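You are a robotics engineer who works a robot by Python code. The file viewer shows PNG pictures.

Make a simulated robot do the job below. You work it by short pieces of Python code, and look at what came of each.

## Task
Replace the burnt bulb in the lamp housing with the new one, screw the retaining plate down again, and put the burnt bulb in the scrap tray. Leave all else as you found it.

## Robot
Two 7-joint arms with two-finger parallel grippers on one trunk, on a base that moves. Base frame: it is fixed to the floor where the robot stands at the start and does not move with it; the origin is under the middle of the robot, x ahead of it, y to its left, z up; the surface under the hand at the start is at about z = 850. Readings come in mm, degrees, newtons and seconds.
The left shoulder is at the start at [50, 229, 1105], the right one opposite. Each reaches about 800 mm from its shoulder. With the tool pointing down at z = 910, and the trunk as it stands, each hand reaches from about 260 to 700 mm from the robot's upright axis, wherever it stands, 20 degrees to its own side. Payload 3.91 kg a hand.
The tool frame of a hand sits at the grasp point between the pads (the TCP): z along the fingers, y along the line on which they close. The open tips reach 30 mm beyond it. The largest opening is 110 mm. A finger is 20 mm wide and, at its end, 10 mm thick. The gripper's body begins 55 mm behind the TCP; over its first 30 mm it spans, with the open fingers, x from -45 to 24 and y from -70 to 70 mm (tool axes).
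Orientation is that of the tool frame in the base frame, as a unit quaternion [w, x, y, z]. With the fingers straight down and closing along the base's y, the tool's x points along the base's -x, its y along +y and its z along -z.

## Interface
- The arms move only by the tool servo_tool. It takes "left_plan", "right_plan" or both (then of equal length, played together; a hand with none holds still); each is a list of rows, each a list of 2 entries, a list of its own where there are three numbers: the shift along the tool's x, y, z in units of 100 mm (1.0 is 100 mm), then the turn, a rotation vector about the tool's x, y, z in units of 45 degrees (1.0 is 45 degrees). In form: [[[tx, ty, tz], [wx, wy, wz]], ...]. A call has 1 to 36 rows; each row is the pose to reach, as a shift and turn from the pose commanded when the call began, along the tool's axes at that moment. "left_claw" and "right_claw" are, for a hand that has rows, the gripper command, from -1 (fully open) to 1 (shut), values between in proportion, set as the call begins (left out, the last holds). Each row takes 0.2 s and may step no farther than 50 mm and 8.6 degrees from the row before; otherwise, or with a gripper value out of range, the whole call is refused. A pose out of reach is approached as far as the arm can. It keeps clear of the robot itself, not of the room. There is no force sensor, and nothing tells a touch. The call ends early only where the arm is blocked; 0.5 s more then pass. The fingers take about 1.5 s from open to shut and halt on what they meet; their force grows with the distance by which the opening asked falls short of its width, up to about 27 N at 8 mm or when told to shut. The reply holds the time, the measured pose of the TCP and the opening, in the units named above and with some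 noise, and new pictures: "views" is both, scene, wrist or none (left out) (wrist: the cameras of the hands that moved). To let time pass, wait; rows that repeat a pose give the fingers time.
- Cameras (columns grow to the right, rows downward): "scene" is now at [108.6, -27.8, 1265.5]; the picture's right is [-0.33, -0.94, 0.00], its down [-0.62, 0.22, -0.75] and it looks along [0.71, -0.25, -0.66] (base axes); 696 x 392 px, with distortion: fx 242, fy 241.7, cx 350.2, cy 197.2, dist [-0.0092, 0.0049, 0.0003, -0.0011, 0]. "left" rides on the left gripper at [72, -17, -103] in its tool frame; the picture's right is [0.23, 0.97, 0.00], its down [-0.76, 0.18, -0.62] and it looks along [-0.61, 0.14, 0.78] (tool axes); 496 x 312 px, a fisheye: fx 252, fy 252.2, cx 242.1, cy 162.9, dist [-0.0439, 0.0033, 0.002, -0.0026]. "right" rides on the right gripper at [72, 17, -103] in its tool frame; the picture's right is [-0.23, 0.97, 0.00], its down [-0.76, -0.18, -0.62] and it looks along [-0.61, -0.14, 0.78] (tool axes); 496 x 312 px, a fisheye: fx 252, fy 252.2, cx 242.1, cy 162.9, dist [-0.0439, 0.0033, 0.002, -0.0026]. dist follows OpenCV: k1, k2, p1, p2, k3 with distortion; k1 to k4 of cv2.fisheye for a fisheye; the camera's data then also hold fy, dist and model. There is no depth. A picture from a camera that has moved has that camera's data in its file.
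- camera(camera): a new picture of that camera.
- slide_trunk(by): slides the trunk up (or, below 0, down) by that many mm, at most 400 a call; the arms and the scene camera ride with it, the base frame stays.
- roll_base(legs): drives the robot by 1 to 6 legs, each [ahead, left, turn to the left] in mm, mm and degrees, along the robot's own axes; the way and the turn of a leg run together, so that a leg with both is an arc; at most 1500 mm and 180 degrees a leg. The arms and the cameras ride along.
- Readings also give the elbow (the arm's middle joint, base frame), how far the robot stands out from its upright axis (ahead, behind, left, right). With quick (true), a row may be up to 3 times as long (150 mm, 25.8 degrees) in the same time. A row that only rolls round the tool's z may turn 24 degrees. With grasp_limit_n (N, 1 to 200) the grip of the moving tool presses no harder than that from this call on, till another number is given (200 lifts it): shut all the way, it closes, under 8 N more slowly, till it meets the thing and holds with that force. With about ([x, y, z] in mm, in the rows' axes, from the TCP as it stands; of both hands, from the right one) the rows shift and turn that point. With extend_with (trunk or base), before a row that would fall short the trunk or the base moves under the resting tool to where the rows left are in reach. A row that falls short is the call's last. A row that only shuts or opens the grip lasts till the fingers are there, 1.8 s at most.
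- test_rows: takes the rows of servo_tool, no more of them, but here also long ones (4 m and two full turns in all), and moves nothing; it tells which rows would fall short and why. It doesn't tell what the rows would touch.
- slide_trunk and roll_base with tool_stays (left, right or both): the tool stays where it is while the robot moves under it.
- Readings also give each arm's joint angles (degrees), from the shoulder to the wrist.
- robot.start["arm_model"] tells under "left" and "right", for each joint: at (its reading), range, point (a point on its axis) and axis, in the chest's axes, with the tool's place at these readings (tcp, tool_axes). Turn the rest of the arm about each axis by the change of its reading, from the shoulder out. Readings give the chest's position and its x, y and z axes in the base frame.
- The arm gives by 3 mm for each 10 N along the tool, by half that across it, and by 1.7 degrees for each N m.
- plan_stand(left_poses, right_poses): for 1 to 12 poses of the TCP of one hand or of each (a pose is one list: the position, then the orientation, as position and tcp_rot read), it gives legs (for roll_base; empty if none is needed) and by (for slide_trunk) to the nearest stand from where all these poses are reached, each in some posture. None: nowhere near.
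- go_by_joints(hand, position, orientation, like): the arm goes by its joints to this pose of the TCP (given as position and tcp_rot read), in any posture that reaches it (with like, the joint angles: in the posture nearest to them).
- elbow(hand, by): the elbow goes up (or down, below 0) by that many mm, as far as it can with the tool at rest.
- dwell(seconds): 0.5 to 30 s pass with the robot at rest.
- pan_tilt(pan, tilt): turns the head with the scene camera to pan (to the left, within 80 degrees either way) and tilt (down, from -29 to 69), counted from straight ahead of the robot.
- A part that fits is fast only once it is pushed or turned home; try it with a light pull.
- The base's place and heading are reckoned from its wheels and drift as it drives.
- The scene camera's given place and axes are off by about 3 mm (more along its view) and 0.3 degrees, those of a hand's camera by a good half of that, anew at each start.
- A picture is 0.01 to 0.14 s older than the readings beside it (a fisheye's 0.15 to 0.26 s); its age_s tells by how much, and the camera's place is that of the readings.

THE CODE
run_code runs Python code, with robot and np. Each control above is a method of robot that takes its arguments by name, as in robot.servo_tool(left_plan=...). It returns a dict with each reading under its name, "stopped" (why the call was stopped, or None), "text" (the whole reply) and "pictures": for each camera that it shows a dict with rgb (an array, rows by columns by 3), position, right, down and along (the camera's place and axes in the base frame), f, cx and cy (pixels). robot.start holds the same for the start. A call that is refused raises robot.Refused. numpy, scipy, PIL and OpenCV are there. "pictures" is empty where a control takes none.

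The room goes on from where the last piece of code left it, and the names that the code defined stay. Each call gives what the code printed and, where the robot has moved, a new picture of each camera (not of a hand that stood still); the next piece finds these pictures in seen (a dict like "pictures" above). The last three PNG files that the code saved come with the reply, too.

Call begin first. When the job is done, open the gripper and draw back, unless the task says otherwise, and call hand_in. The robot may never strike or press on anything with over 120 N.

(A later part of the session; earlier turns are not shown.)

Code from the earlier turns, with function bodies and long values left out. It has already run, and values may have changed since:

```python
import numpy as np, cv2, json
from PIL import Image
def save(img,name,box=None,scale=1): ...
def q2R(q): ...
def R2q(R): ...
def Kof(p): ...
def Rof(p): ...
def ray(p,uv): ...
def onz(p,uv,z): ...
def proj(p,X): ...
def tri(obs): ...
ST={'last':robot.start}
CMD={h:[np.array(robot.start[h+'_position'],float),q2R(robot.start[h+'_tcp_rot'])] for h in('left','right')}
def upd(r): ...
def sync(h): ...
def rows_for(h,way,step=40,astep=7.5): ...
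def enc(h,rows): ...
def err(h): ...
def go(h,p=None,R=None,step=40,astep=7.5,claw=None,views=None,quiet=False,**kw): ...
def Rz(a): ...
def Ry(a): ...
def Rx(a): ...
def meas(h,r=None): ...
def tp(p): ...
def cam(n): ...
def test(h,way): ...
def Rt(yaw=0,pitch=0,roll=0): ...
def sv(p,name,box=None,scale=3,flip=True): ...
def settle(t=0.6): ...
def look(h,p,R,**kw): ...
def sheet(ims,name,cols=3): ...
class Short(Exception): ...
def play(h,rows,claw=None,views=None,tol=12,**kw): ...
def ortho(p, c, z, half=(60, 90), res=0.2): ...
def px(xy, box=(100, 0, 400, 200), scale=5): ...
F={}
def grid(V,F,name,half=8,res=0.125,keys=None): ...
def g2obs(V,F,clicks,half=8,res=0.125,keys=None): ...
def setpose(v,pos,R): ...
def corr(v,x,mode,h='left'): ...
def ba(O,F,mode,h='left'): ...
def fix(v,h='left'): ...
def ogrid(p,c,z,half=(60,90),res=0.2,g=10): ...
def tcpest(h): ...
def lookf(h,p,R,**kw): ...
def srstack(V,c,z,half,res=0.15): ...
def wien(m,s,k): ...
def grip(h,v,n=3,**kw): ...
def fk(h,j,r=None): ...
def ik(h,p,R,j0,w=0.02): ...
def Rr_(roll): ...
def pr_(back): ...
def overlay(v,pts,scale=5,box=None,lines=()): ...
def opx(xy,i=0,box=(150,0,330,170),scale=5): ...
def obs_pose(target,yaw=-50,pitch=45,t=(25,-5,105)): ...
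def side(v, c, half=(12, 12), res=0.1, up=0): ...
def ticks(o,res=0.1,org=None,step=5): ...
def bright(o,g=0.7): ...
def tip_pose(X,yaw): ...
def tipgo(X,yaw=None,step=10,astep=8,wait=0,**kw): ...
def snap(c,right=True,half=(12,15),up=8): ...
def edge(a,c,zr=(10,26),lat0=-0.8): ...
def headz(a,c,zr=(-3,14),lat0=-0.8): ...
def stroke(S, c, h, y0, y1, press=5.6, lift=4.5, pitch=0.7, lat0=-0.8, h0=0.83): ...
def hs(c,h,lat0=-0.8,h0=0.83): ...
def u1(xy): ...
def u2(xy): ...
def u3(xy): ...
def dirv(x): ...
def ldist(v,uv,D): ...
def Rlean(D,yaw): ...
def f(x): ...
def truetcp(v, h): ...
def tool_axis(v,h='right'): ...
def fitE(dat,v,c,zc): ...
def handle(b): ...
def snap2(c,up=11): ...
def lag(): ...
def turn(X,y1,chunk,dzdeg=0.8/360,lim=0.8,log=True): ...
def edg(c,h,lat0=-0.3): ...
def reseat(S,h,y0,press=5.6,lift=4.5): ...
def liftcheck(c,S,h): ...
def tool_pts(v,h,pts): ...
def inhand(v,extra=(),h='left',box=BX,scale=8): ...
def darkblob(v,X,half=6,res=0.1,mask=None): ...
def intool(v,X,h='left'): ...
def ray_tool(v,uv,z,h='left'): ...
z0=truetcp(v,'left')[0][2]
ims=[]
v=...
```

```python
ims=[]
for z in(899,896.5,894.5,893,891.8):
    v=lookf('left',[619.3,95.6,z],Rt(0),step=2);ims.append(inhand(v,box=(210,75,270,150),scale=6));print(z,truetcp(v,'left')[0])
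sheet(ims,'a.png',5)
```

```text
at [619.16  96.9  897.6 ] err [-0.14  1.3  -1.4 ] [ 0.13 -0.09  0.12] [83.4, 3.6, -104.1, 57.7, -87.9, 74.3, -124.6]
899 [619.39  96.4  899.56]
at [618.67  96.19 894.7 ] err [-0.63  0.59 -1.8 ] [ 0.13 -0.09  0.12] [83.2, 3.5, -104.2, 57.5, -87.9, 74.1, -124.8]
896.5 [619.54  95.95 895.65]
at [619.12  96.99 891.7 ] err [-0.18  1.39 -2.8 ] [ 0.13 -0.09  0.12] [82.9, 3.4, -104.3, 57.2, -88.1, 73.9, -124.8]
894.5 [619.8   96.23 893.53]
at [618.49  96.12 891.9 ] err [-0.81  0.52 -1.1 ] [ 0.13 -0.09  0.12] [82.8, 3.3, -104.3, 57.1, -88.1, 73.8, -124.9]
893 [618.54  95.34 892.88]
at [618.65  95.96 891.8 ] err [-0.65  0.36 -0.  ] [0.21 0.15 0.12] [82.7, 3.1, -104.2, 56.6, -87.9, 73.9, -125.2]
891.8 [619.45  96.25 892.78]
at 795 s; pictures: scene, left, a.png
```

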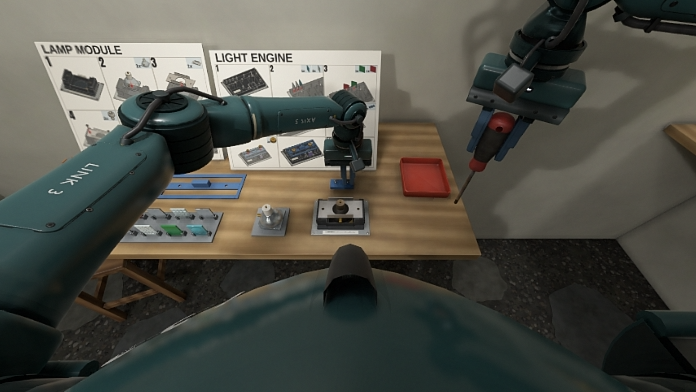

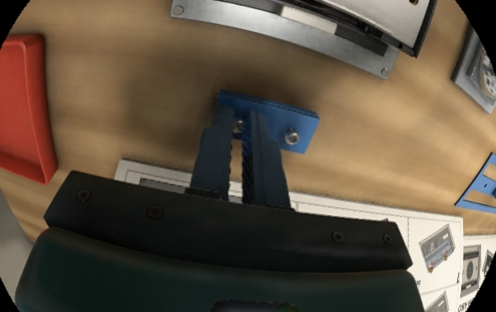

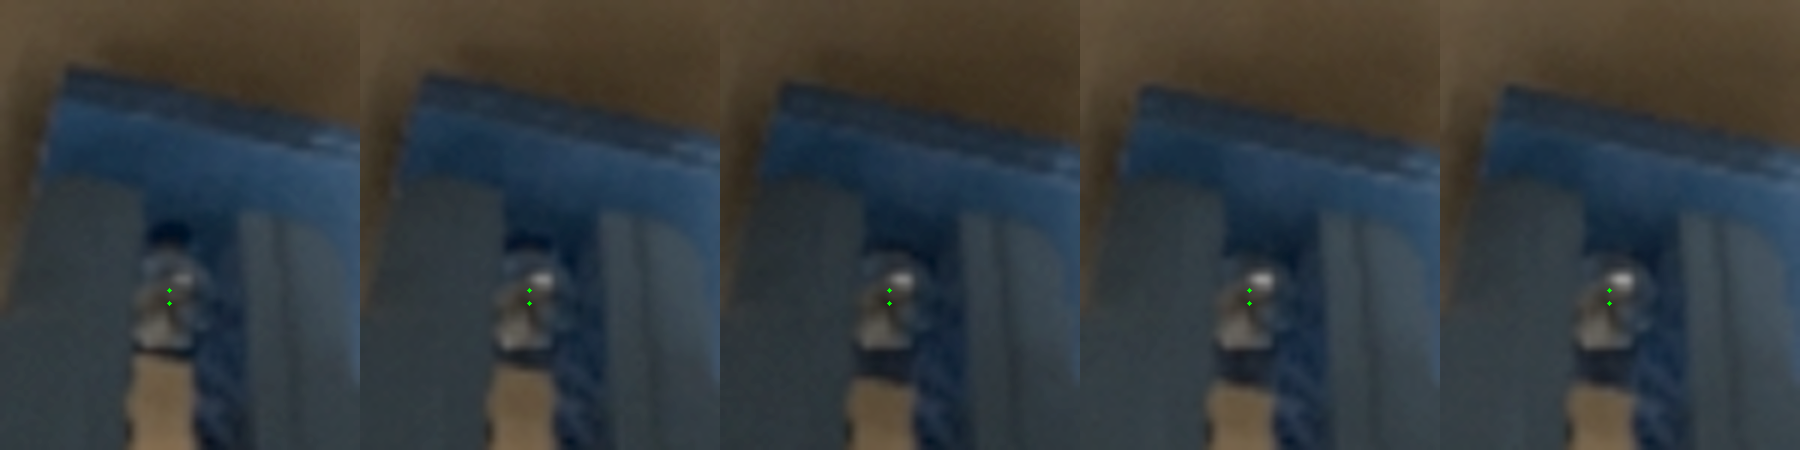

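```python
go('left',[619.3,95.6,892.8],Rt(0),step=2)
grip('left',0.68,4)
go('left',[619.3,95.6,915],Rt(0),step=5,quiet=True)
go('left',[600,112,950],Rt(0),step=15,quiet=True,claw=None)
grip('left',-1,4)
v1=lookf('left',[585,118,950],Rt(0));sv(v1,'a.png',(150,20,330,160),7)
v2=lookf('left',[513,115,965],Rt(90));
sheet([bright(ogrid(v2,(513,115),z,(45,65),0.16)) for z in(886,896)],'b.png',2)
```

```text
left at [618.65  95.96 891.8 ] err [-0.65  0.36 -1.  ] [0.21 0.15 0.12] open 8.1 j [82.7, 3.1, -104.2, 56.6, -87.9, 74.0, -125.2]
left opening 18.2
left opening 109.4
at [584.28 120.95 948.3 ] err [-0.72  2.95 -1.7 ] [0.11 0.02 0.25] [91.3, 12.8, -104.5, 76.5, -85.4, 76.5, -116.2]
at [512.95 115.97 963.3 ] err [-0.05  0.97 -1.7 ] [0.22 0.12 0.2 ] [96.4, 16.9, -106.6, 95.5, -85.1, 74.9, -12.2]
at 806 s; pictures: scene, left, a.png, b.png
```

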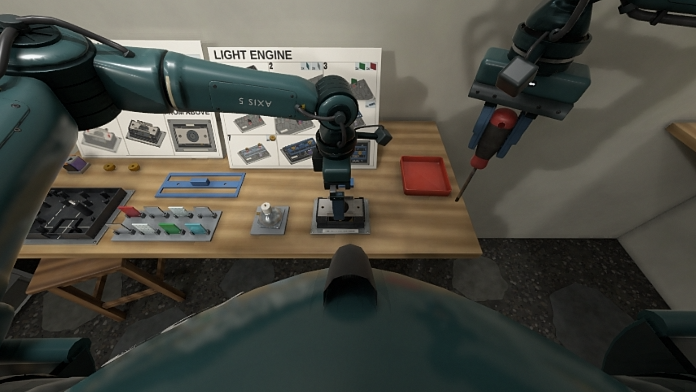

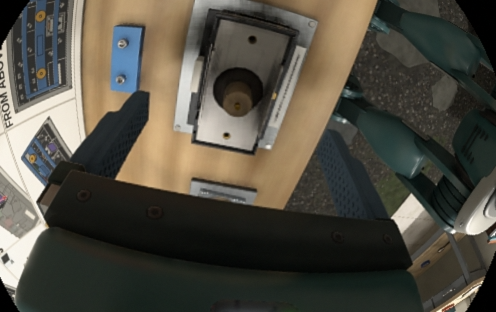

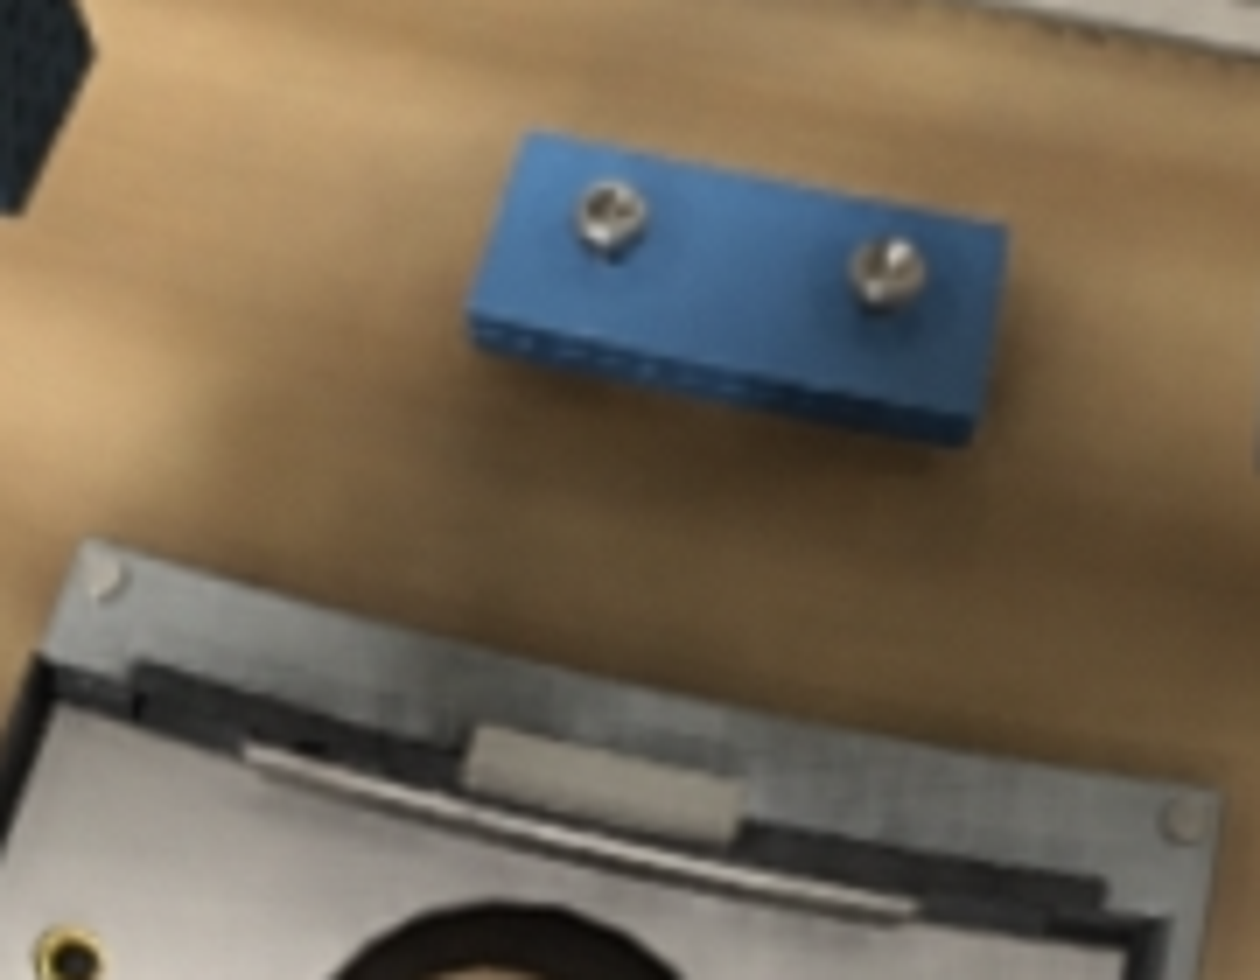

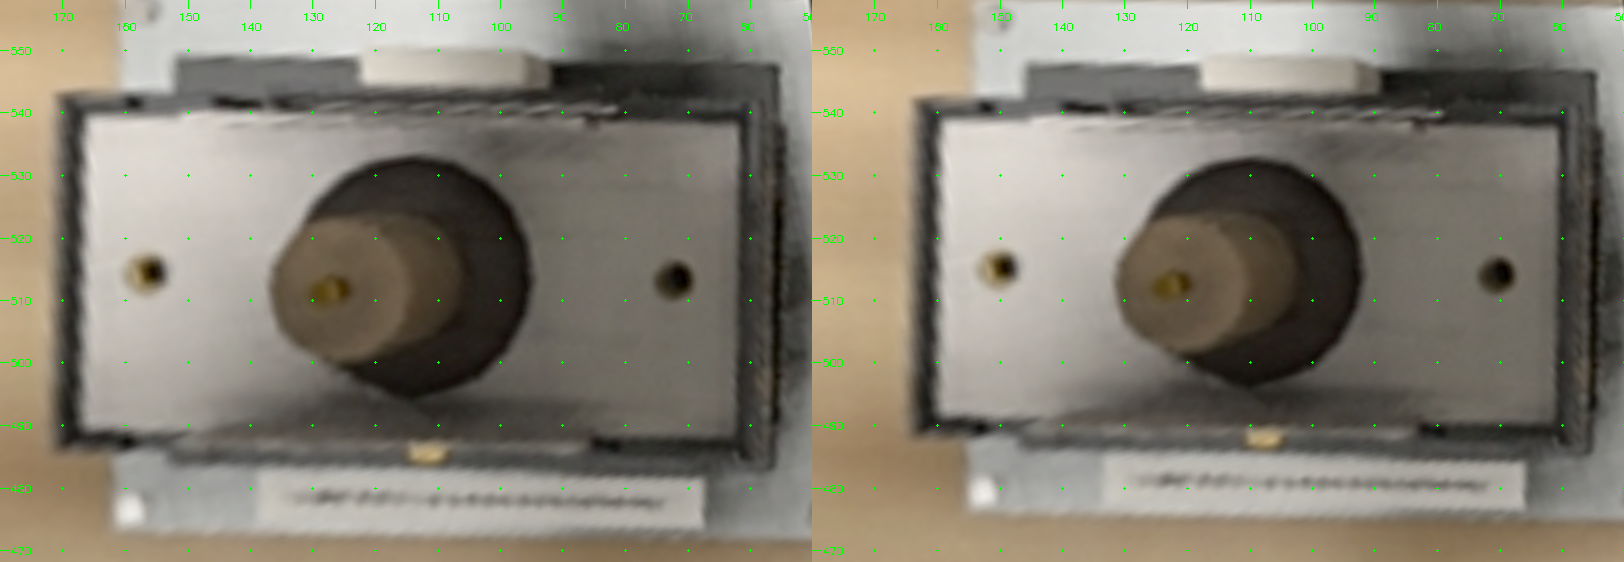

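```python
RP=Rt(89.1)
go('left',[513.3,113.8,945],RP,claw=-0.2,step=10);grip('left',-0.2,2)
PV=[lookf('left',[513.3,113.8,z],RP,step=8) for z in(930,918)]
for v in PV: print(truetcp(v,'left')[0])
sheet([bright(overlay(v,tool_pts(v,'left',[(0,0,30),(0,25,30),(0,-25,30)]),3.5,(120,10,360,200))) for v in PV],'a.png',2)
```

```text
left at [513.68 114.86 944.7 ] err [ 0.38  1.06 -0.3 ] [ 0.16  0.03 -0.14] open 83.2 j [94.4, 16.2, -107.8, 94.3, -86.9, 73.4, -13.4]
left opening 66.2
at [513.7  113.37 928.1 ] err [ 0.4  -0.43 -1.9 ] [ 0.16  0.03 -0.14] [92.8, 15.8, -108.7, 93.7, -88.3, 72.2, -13.2]
at [513.95 115.28 915.9 ] err [ 0.65  1.48 -2.1 ] [ 0.16  0.03 -0.14] [91.6, 15.5, -109.4, 92.9, -89.3, 71.2, -13.3]
[513.55 113.84 929.54]
[513.96 114.69 917.01]
at 811 s; pictures: scene, left, a.png
```

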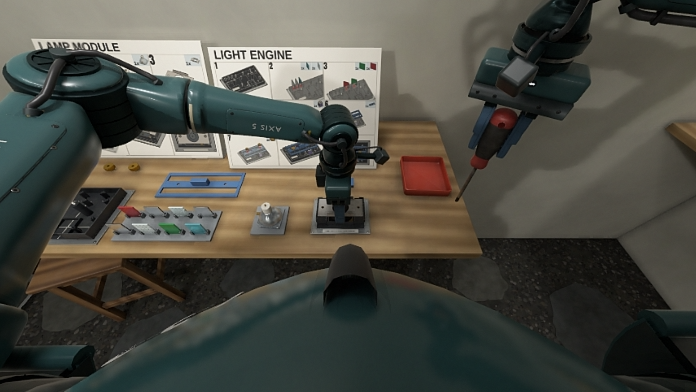

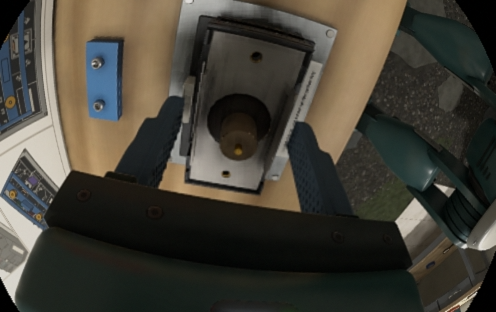

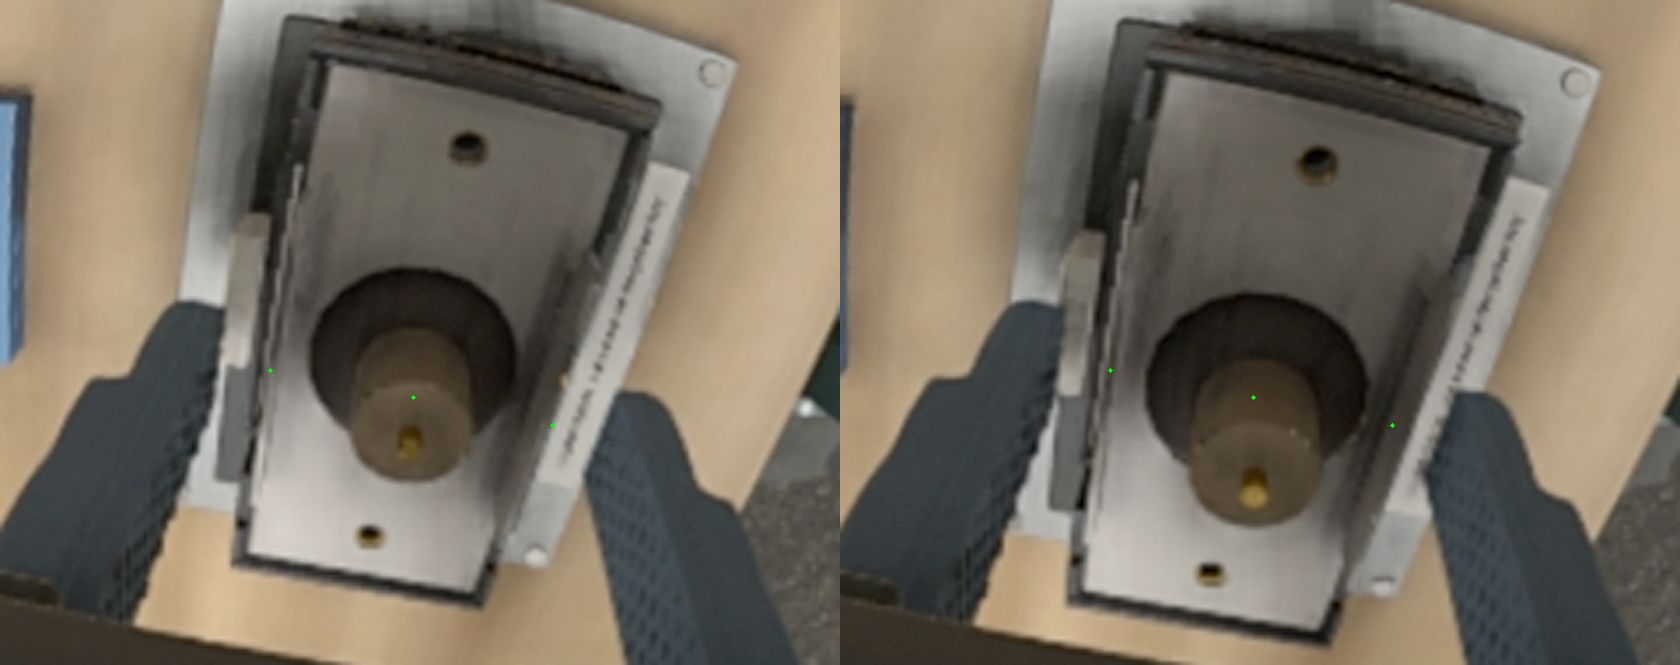

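```python
grip('left',1,8,grasp_limit_n=200);settle();PREF=[fix(cam('left'))];PCMD=(CMD['left'][0].copy(),RP);print(truetcp(PREF[0],'left')[0])
for z in(920.5,924,930,960):
    PREF.append(lookf('left',[513.3,113.8,z],RP,step=2 if z<935 else 6));print(truetcp(PREF[-1],'left')[0],ST['last']['left_opening'])
    if z==924 and truetcp(PREF[-1],'left')[0][2]<921: print('holds');break
sheet([bright(overlay(v,[],2,(130,0,350,200))) for v in PREF],'a.png',3)
```

```text
left opening 49.5
[513.96 114.62 916.95]
at [513.21 115.54 918.  ] err [-0.09  1.74 -2.5 ] [ 0.16  0.03 -0.14] [91.8, 15.6, -109.3, 93.2, -89.2, 71.3, -13.1]
[513.04 115.52 918.65] 49.5
at [512.43 114.5  921.6 ] err [-0.87  0.7  -2.4 ] [ 0.16  0.03 -0.14] [92.1, 15.6, -109.0, 93.4, -88.9, 71.7, -13.1]
[513.19 114.4  923.19] 49.5
at [513.59 115.68 928.6 ] err [ 0.29  1.88 -1.4 ] [ 0.16  0.03 -0.14] [92.7, 15.9, -108.6, 93.8, -88.4, 72.2, -13.2]
[513.5  115.72 929.92] 49.5
at [513.5  115.64 958.7 ] err [ 0.2   1.84 -1.3 ] [ 0.16  0.03 -0.14] [95.5, 16.7, -106.4, 95.0, -85.8, 75.0, -13.4]
[513.63 115.77 959.77] 49.5
at 820 s; pictures: scene, left, a.png
```

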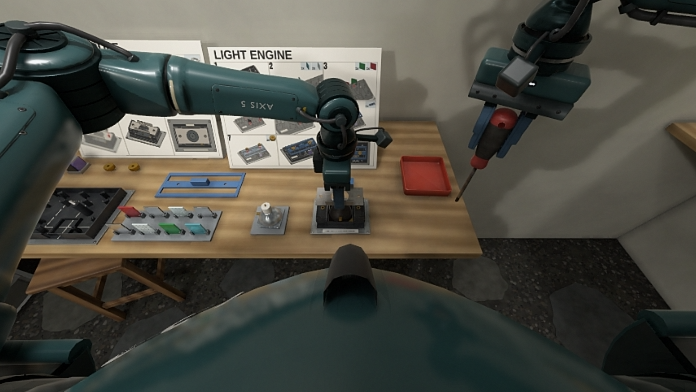

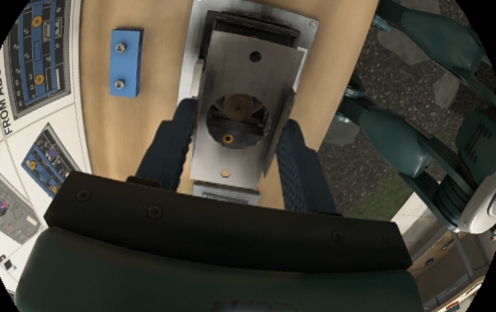

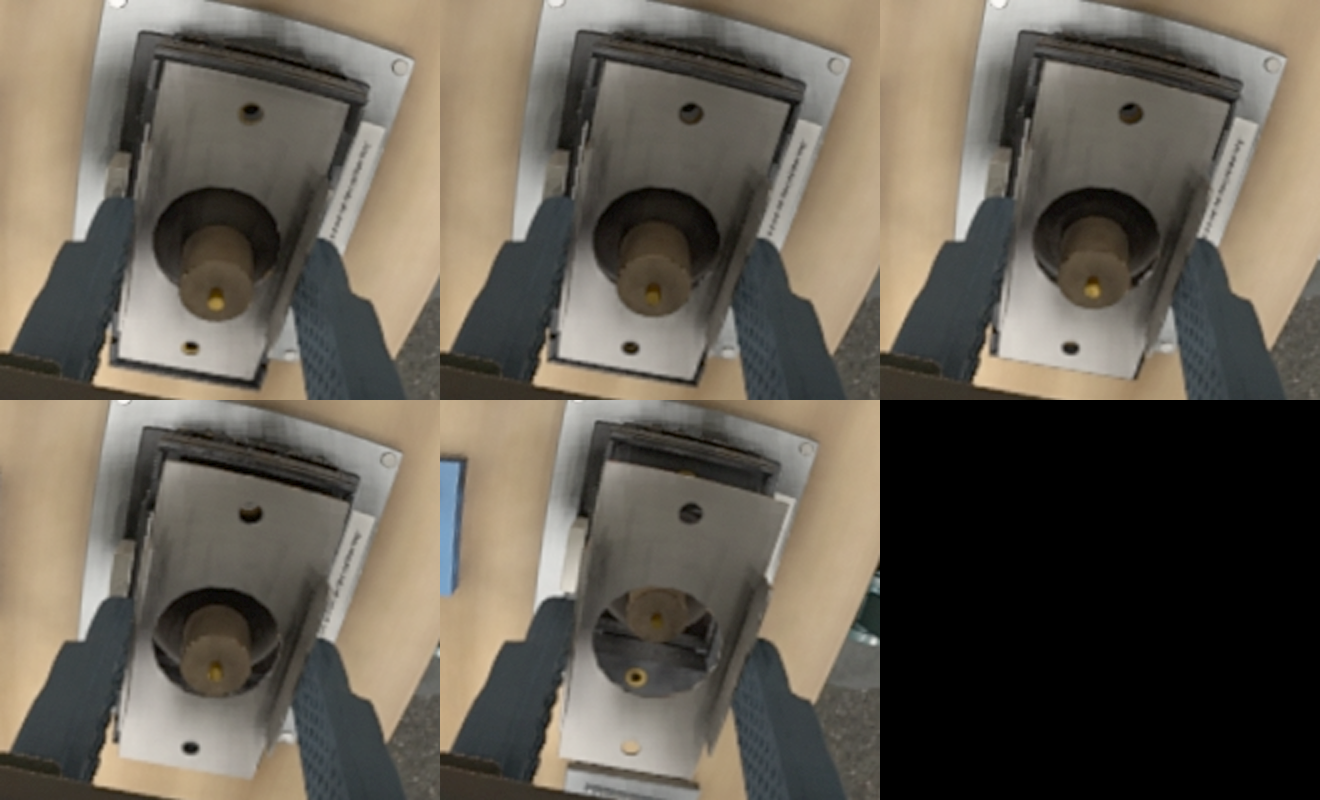

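```python
s=cam('scene');print(onz(s,[(245,173),(238,197),(288,207),(251,207),(330,176)],852))
go('left',[513.3,113.8,975],RP,step=15,quiet=True)
go('left',[590,245,975],RP,step=25)
v=lookf('left',[590,245,915],RP,step=15);sv(v,'a.png',(60,0,440,220),3)
```

```text
[[657.91 388.5  852.  ]
 [571.86 384.62 852.  ]
 [538.42 249.74 852.  ]
 [539.4  343.01 852.  ]
 [643.77 148.3  852.  ]]
left at [588.89 247.71 974.  ] err [-1.11  2.71 -1.  ] [ 0.16  0.03 -0.14] open 49.5 j [96.3, 32.4, -106.7, 87.6, -84.0, 77.2, -36.6]
at [588.26 247.68 915.4 ] err [-1.74  2.68  0.4 ] [ 0.16  0.03 -0.14] [90.8, 30.7, -109.7, 84.9, -87.5, 71.1, -36.7]
at 824 s; pictures: scene, left, a.png
```

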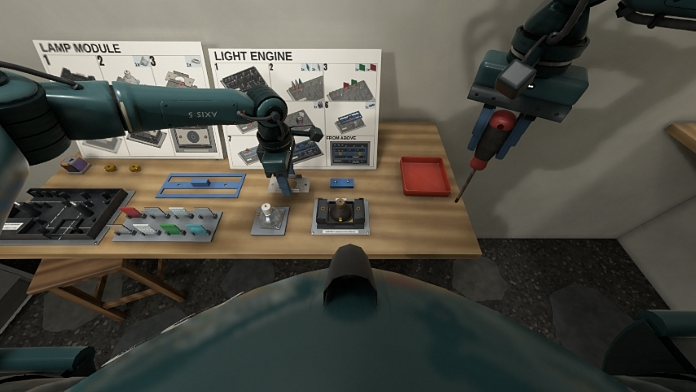

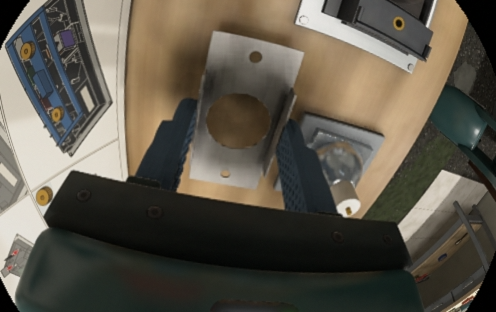

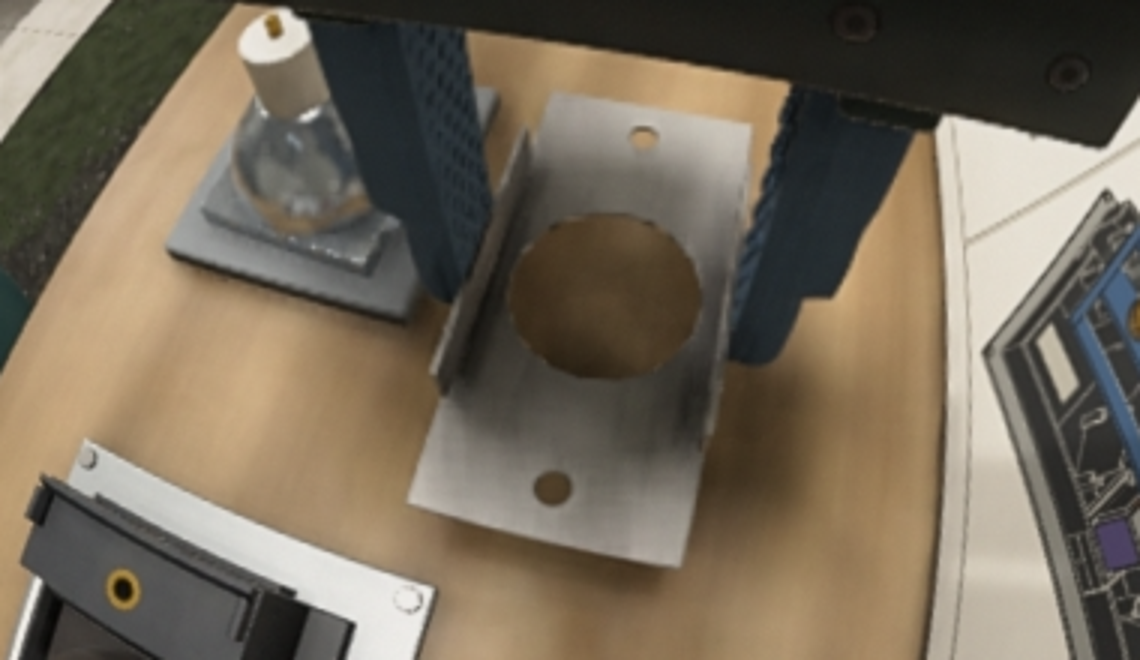

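```python
def zt(h='left'): settle(0.5);v=fix(cam(h),h);return truetcp(v,h)[0],v
def lower(h,z0,zmin,dz=1.5,thr=1.8,base=None):
    p=CMD[h][0].copy();p[2]=z0;go(h,p,step=6,quiet=True);e0=zt(h)[0][2]-z0 if base is None else base;z=z0;L=[]
    while z>zmin:
        z-=dz;p[2]=z;go(h,p.copy(),step=3,quiet=True);t,v=zt(h);L.append((round(z,1),round(float(t[2]),1)))
        if t[2]-z-e0>thr: break
    print(L);return z,t[2],v
z,t,v=lower('left',890,878,base=-0.6)
print(z,t)
```

```text
[(888.5, 889.0), (887.0, 886.9), (885.5, 885.4), (884.0, 883.2), (882.5, 882.6), (881.0, 881.9), (879.5, 881.9)]
879.5 881.8791844734089
at 832 s; pictures: scene, left
```

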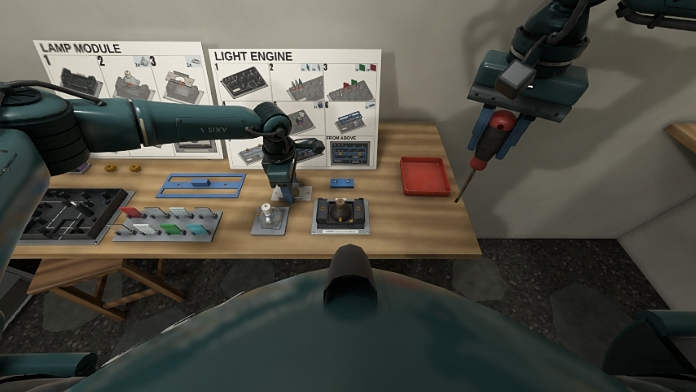

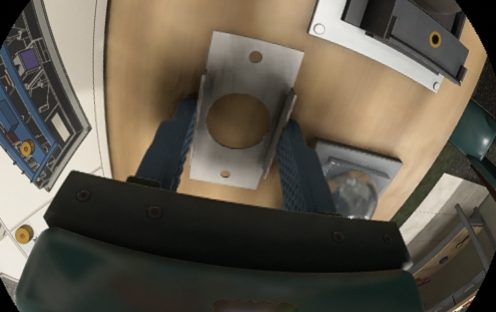

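```python
go('left',[590,245,882.2],RP,step=2);PARK=np.array([590,245,882.2]);PARKV=zt()[1]
grip('left',-0.15,4)
go('left',[590,245,975],RP,step=15,quiet=True)
go('left',[530,120,975],Rt(45),step=25,claw=-1,quiet=True)
O1=lookf('left',[560,118,965],Rt(0,-8))
O2=lookf('left',[490,118,955],Rt(0,0))
sv(O1,'a.png',(130,0,350,150),6);sv(O2,'b.png',(130,30,350,180),6)
```

```text
left at [590.68 246.34 881.5 ] err [ 0.68  1.34 -0.7 ] [ 0.16  0.03 -0.14] open 49.5 j [87.1, 29.3, -110.7, 82.2, -89.6, 68.0, -37.1]
left opening 63.5
at [560.78 119.89 964.  ] err [ 0.78  1.89 -1.  ] [ 0.16  0.18 -0.05] [89.8, 13.2, -100.2, 76.0, -80.4, 83.8, -117.7]
at [489.5  118.77 952.9 ] err [-0.5   0.77 -2.1 ] [-0.11 -0.02 -0.11] [94.5, 18.7, -106.1, 101.0, -88.6, 74.8, -97.9]
at 842 s; pictures: scene, left, a.png, b.png
```

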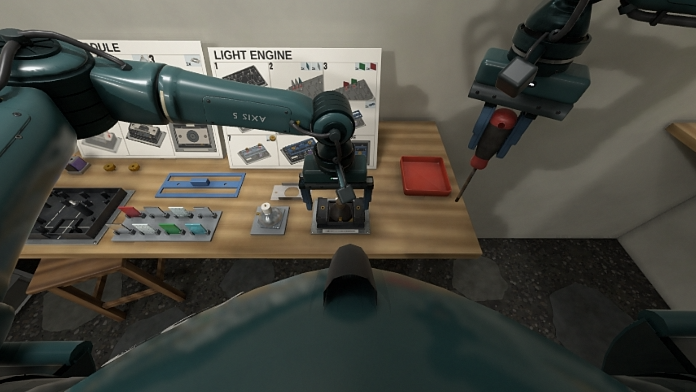

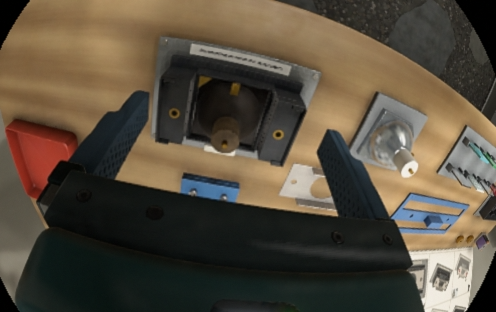

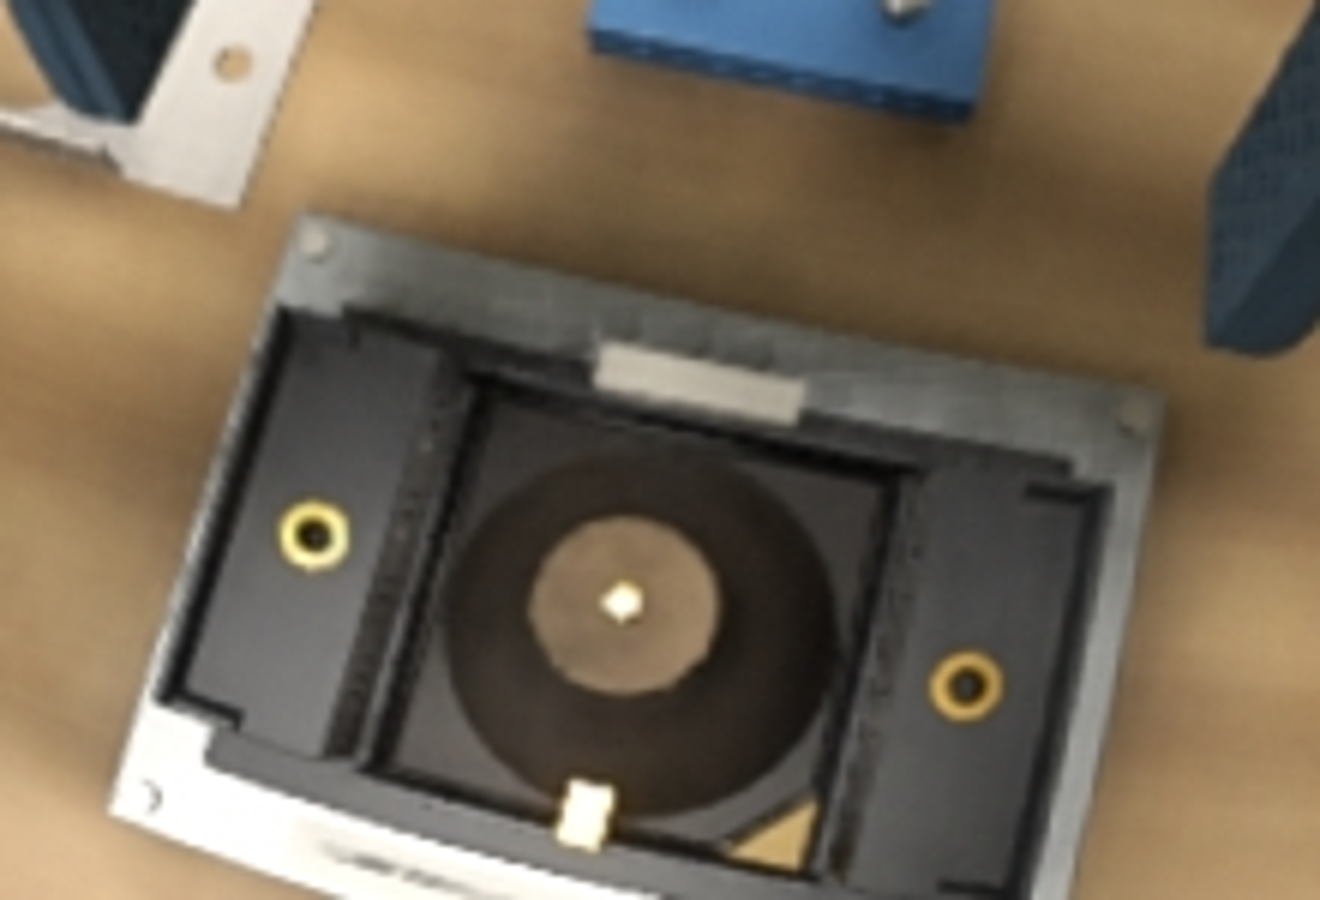

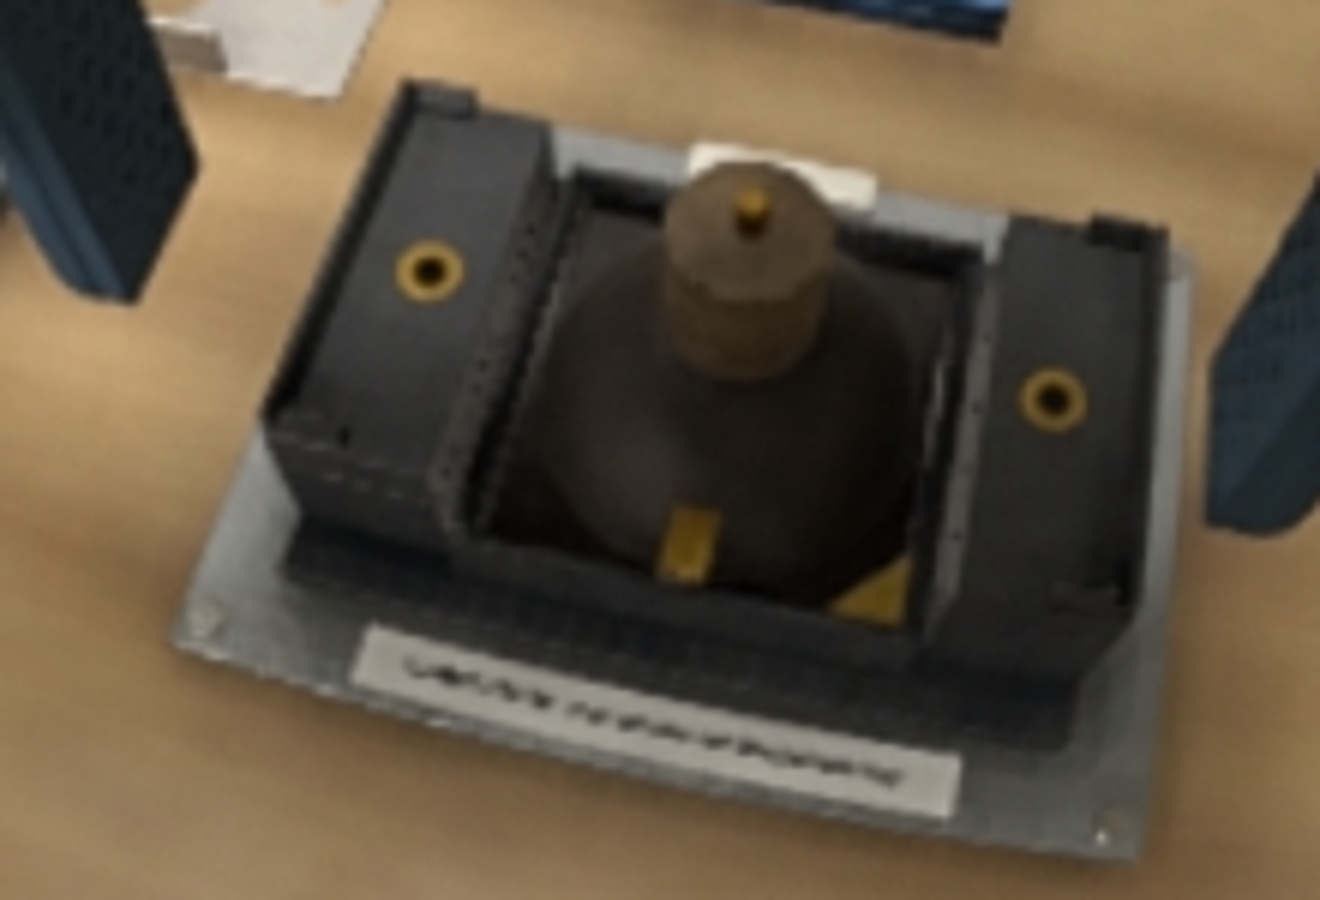

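```python
tipgo([400,-270,980],-50,step=30)
RB=Rt(-0.9)
go('left',[513.2,113.7,960],RB,claw=0.3,step=15,quiet=True);grip('left',0.3,3)
BV=[lookf('left',[513.2,113.7,z],RB,step=8) for z in(945,927)]
for v in BV: print(truetcp(v,'left')[0])
sheet([bright(overlay(v,tool_pts(v,'left',[(0,0,30),(0,0,16),(0,0,11)]),4.5,(150,40,330,190))) for v in BV],'a.png',2)
```

```text
left opening 38.6
at [513.54 114.38 941.8 ] err [ 0.34  0.68 -3.2 ] [-0.13  0.09 -0.13] [92.8, 16.8, -106.1, 94.7, -88.6, 74.5, -103.1]
at [511.92 114.42 925.9 ] err [-1.28  0.72 -1.1 ] [-0.11 -0.02 -0.15] [91.1, 16.4, -107.1, 94.0, -90.1, 73.1, -102.9]
[513.34 114.26 943.4 ]
[512.41 114.09 927.06]
at 848 s; pictures: scene, right, left, a.png
```

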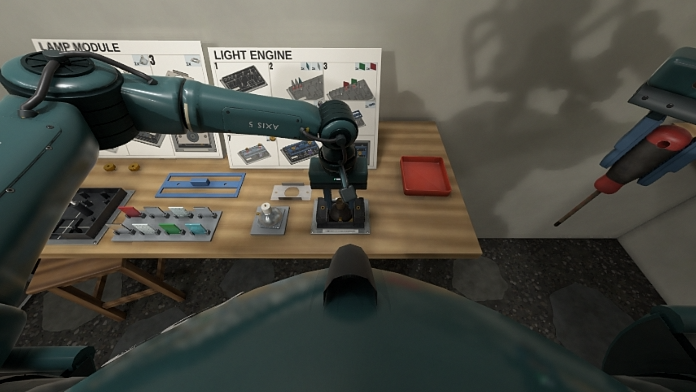

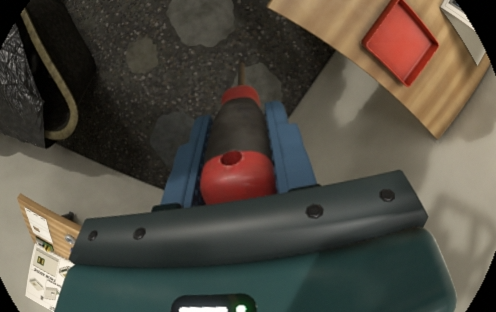

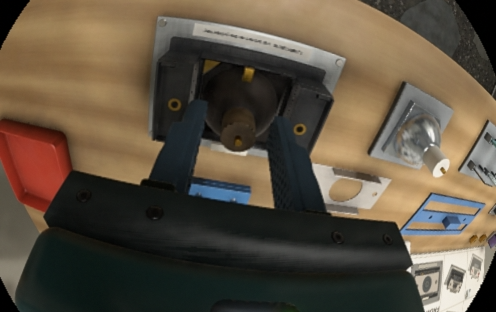

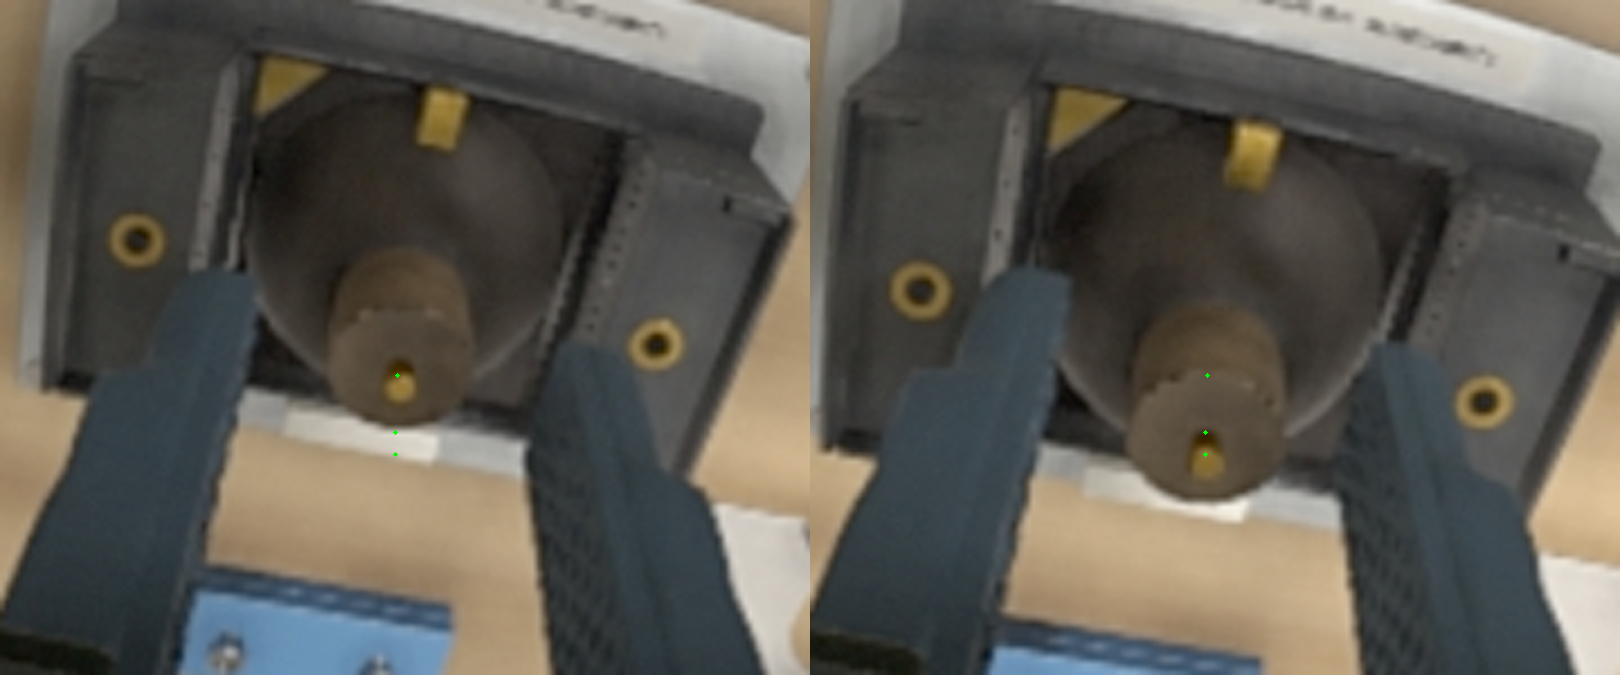

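```python
go('left',[513.4,113.8,929],RB,step=3)
grip('left',1,8,grasp_limit_n=16);t,v=zt();BREF=[v];BCMD=CMD['left'][0].copy();print(t)
for z in(932,936,942,950,985):
    BREF.append(lookf('left',[513.4,113.8,z],RB,step=2.5 if z<951 else 8));print(truetcp(BREF[-1],'left')[0],ST['last']['left_opening'])
    if z==936 and truetcp(BREF[-1],'left')[0][2]<932: print('holds');break
sheet([bright(overlay(v,[],3,(150,10,330,170))) for v in BREF],'a.png',3)
```

```text
left at [513.74 114.99 927.7 ] err [ 0.34  1.19 -1.3 ] [-0.11 -0.02 -0.02] open 38.6 j [91.2, 16.4, -107.0, 93.9, -90.0, 73.2, -103.1]
left opening 19.0
[512.49 115.22 928.95]
at [513.36 114.85 931.1 ] err [-0.04  1.05 -0.9 ] [-0.11 -0.02 -0.02] [91.5, 16.6, -106.8, 94.1, -89.8, 73.5, -103.1]
[512.83 114.23 931.99] 19.0
at [512.64 114.79 934.3 ] err [-0.76  0.99 -1.7 ] [-0.11 -0.02 -0.02] [91.8, 16.7, -106.5, 94.3, -89.4, 73.9, -103.1]
[513.37 113.91 935.65] 19.0
at [512.41 115.13 940.4 ] err [-0.99  1.33 -1.6 ] [-0.11 -0.02 -0.02] [92.4, 16.8, -106.0, 94.6, -88.9, 74.5, -103.1]
[512.99 114.43 941.64] 19.0
at [514.16 115.57 948.7 ] err [ 0.76  1.77 -1.3 ] [-0.11 -0.02 -0.13] [93.2, 17.0, -105.4, 94.9, -88.2, 75.2, -103.1]
[513.98 114.96 949.49] 19.0
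at [513.54 115.23 984.3 ] err [ 0.14  1.43 -0.7 ] [-0.11 -0.02 -0.13] [96.3, 17.7, -102.9, 95.9, -85.1, 78.5, -103.4]
[513.64 114.49 984.42] 19.0
at 860 s; pictures: scene, left, a.png
```

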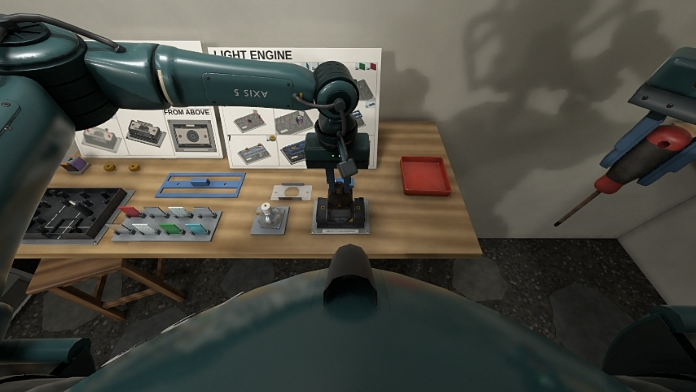

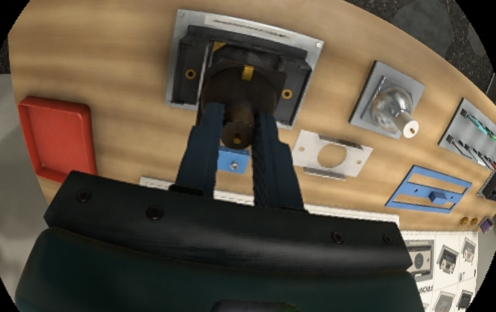

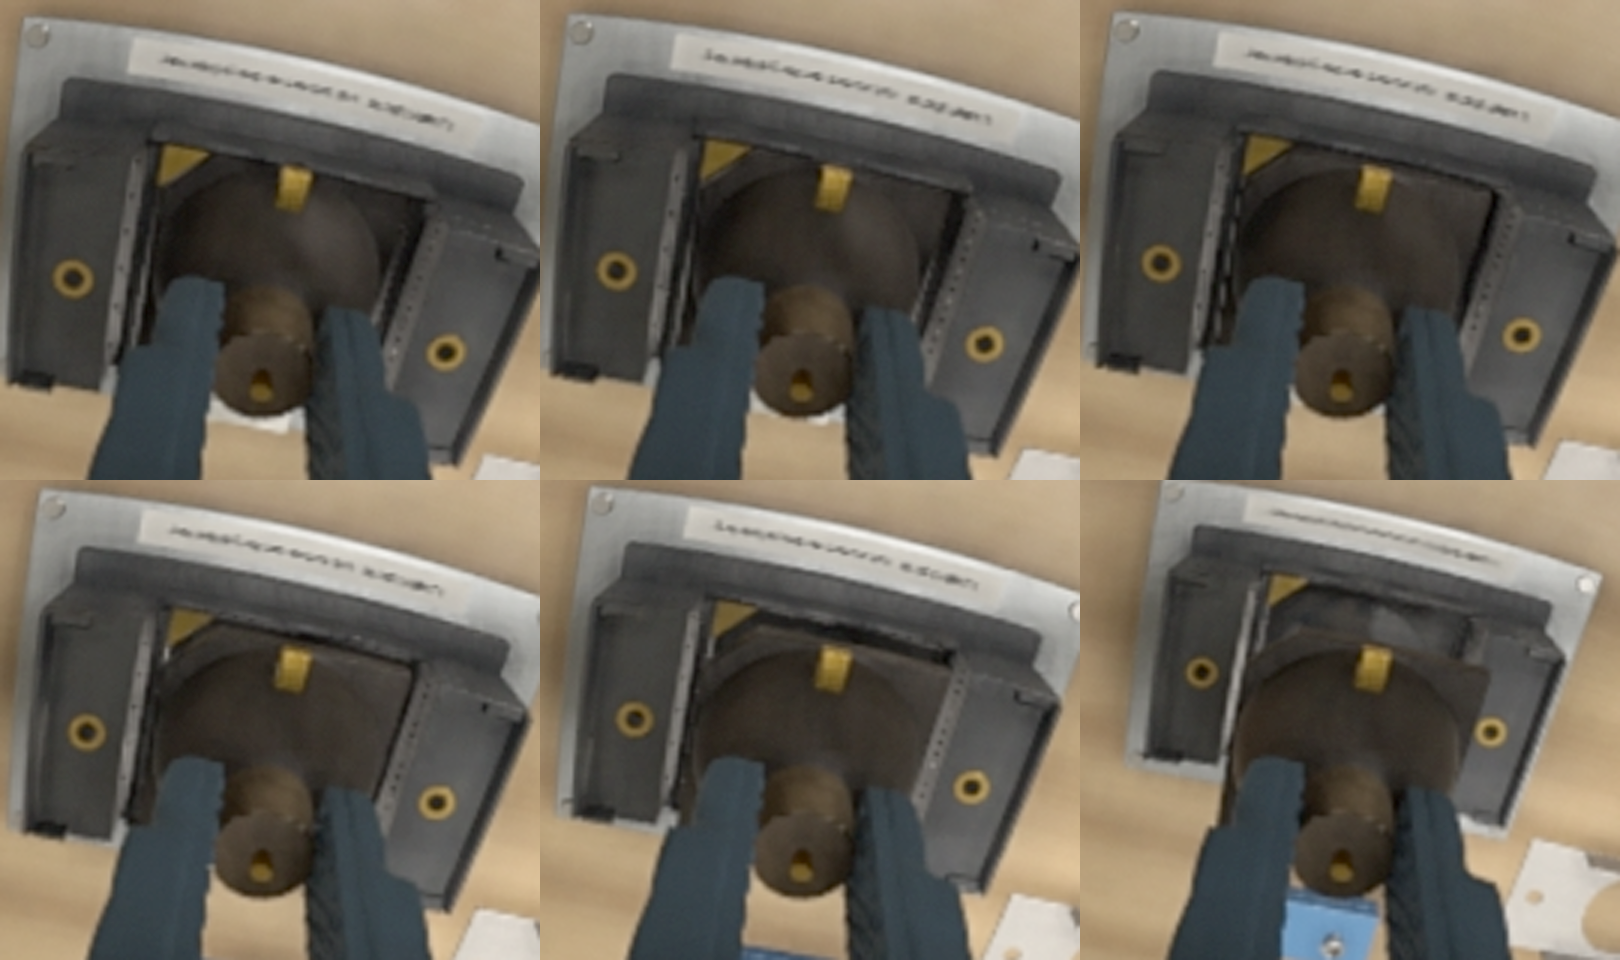

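```python
s=cam('scene');print(onz(s,[(401,157),(441,157),(452,192),(405,191)],872))
test('left',[([620,-100,985],RB),([620,-100,920],RB)])
v=lookf('left',[600,-90,985],RB,step=25)
Image.fromarray(bright(ogrid(v,(630,-105),872,(90,90),0.25))).save('a.png')
```

```text
[[ 697.99  -54.61  872.  ]
 [ 697.01 -169.95  872.  ]
 [ 567.06 -166.57  872.  ]
 [ 571.54  -47.11  872.  ]]
left hand would fall short: row 1, 2 (row 1: joint 2 at its end (1 is at the shoulder); short by 55.0 mm and 0.0 degrees; no clear posture reaches the last pose from here; it does with the base 71.0 mm ahead and -71.0 to the left; it does with the tool turned by [-27.0, -12.0, 0.0] degrees about the base axes; with extend_with the robot looks for a place from which the rows are in reach)
clock: 862.1
left_position: [528.1, -258.9, 983.6]
left_tcp_rot: [0.0, 0.186, 0.983, 0.0]
left_opening: 19.0
left_joint angles: [85.3, -23.4, -87.8, 32.4, -95.7, 88.5, -124.5]
left_elbow: [441.4, 29.0, 1183.7]
left hand out of reach, approached as far as the arm can: row 8 (row 8: joint 2 at its end (1 is at the shoulder); short by 9.0 mm and 0.0 degrees)
right_position: [281.4, -395.5, 1148.4]
right_tcp_rot: [-0.002, 0.577, 0.817, 0.001]
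right_opening: 31.5
right_joint angles: [126.2, 82.6, -101.5, 120.3, -72.9, 108.7, -90.5]
right_elbow: [8.2, -469.9, 1237.8]
left joints allow a turn about the tool's z of: [40.0, -290.0]
trunk travel left (down, up): [-425.0, 78.0]
robot x, y, heading: [109.6, 65.5, -20.9]
stands out: [558.0, 295.0, 295.0, 597.0]
chest position: [106.0, 63.6, 1206.7]
chest axes: [[0.9333, -0.3591, -0.0002], [0.3591, 0.9333, 0.0001], [0.0001, -0.0002, 1.0]]
head pan, tilt: [0.0, 52.1] [-14.78  31.42  -1.4 ] [-0.    0.   -0.13]
Traceback (most recent call last):
  File "code23", line 2, in lookf
    def lookf(h,p,R,**kw): return fix(look(h,p,R,**kw),h)
                                      ~~~~^^^^^^^^^^^^
  File "code11", line 4, in look
    go(h,p,R,quiet=True,**kw); settle(); c=cam(h); e,a=err(h); print('at',meas(h)[0],'err',e,a,ST['last'][h+'_joint angles']); return c
    ~~^^^^^^^^^^^^^^^^^^^^^^^
  File "code3", line 48, in go
    r=play(h,rows_for(h,[(p,R)],step,astep),claw,views,**kw)
  File "code13", line 21, in play
    print(r['text'],e,an); sync(h); raise Short()
                                    ^^^^^^^^^^^^^
Short
at 862 s; pictures: scene, left
```

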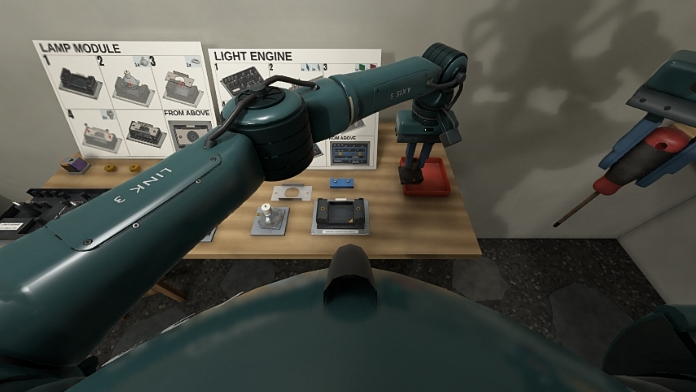

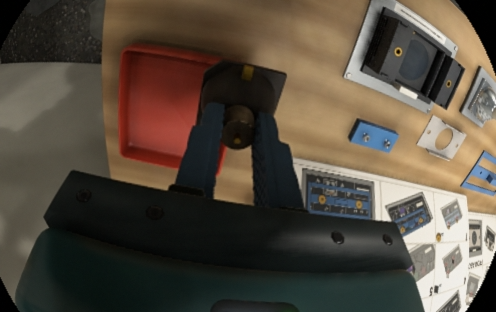

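```python
settle();CMD['left']=list(tcpest('left'))
go('left',[560,-20,990],RB,step=20)
r=upd(robot.pan_tilt(pan=-75,tilt=62));s=tp(r['pictures']['scene']);sv(s,'a.png',None,2,flip=False)
print(onz(s,[(348,200),(348,300)],0))
```

```text
left at [560.57 -18.67 989.6 ] err [ 0.57  1.33 -0.4 ] [-0.   -0.   -0.13] open 19.0 j [86.0, -9.2, -89.5, 58.5, -93.9, 88.9, -112.7]
[[ 306.97 -630.93    0.  ]
 [ 161.34  -72.51    0.  ]]
at 866 s; pictures: scene, left, a.png
```

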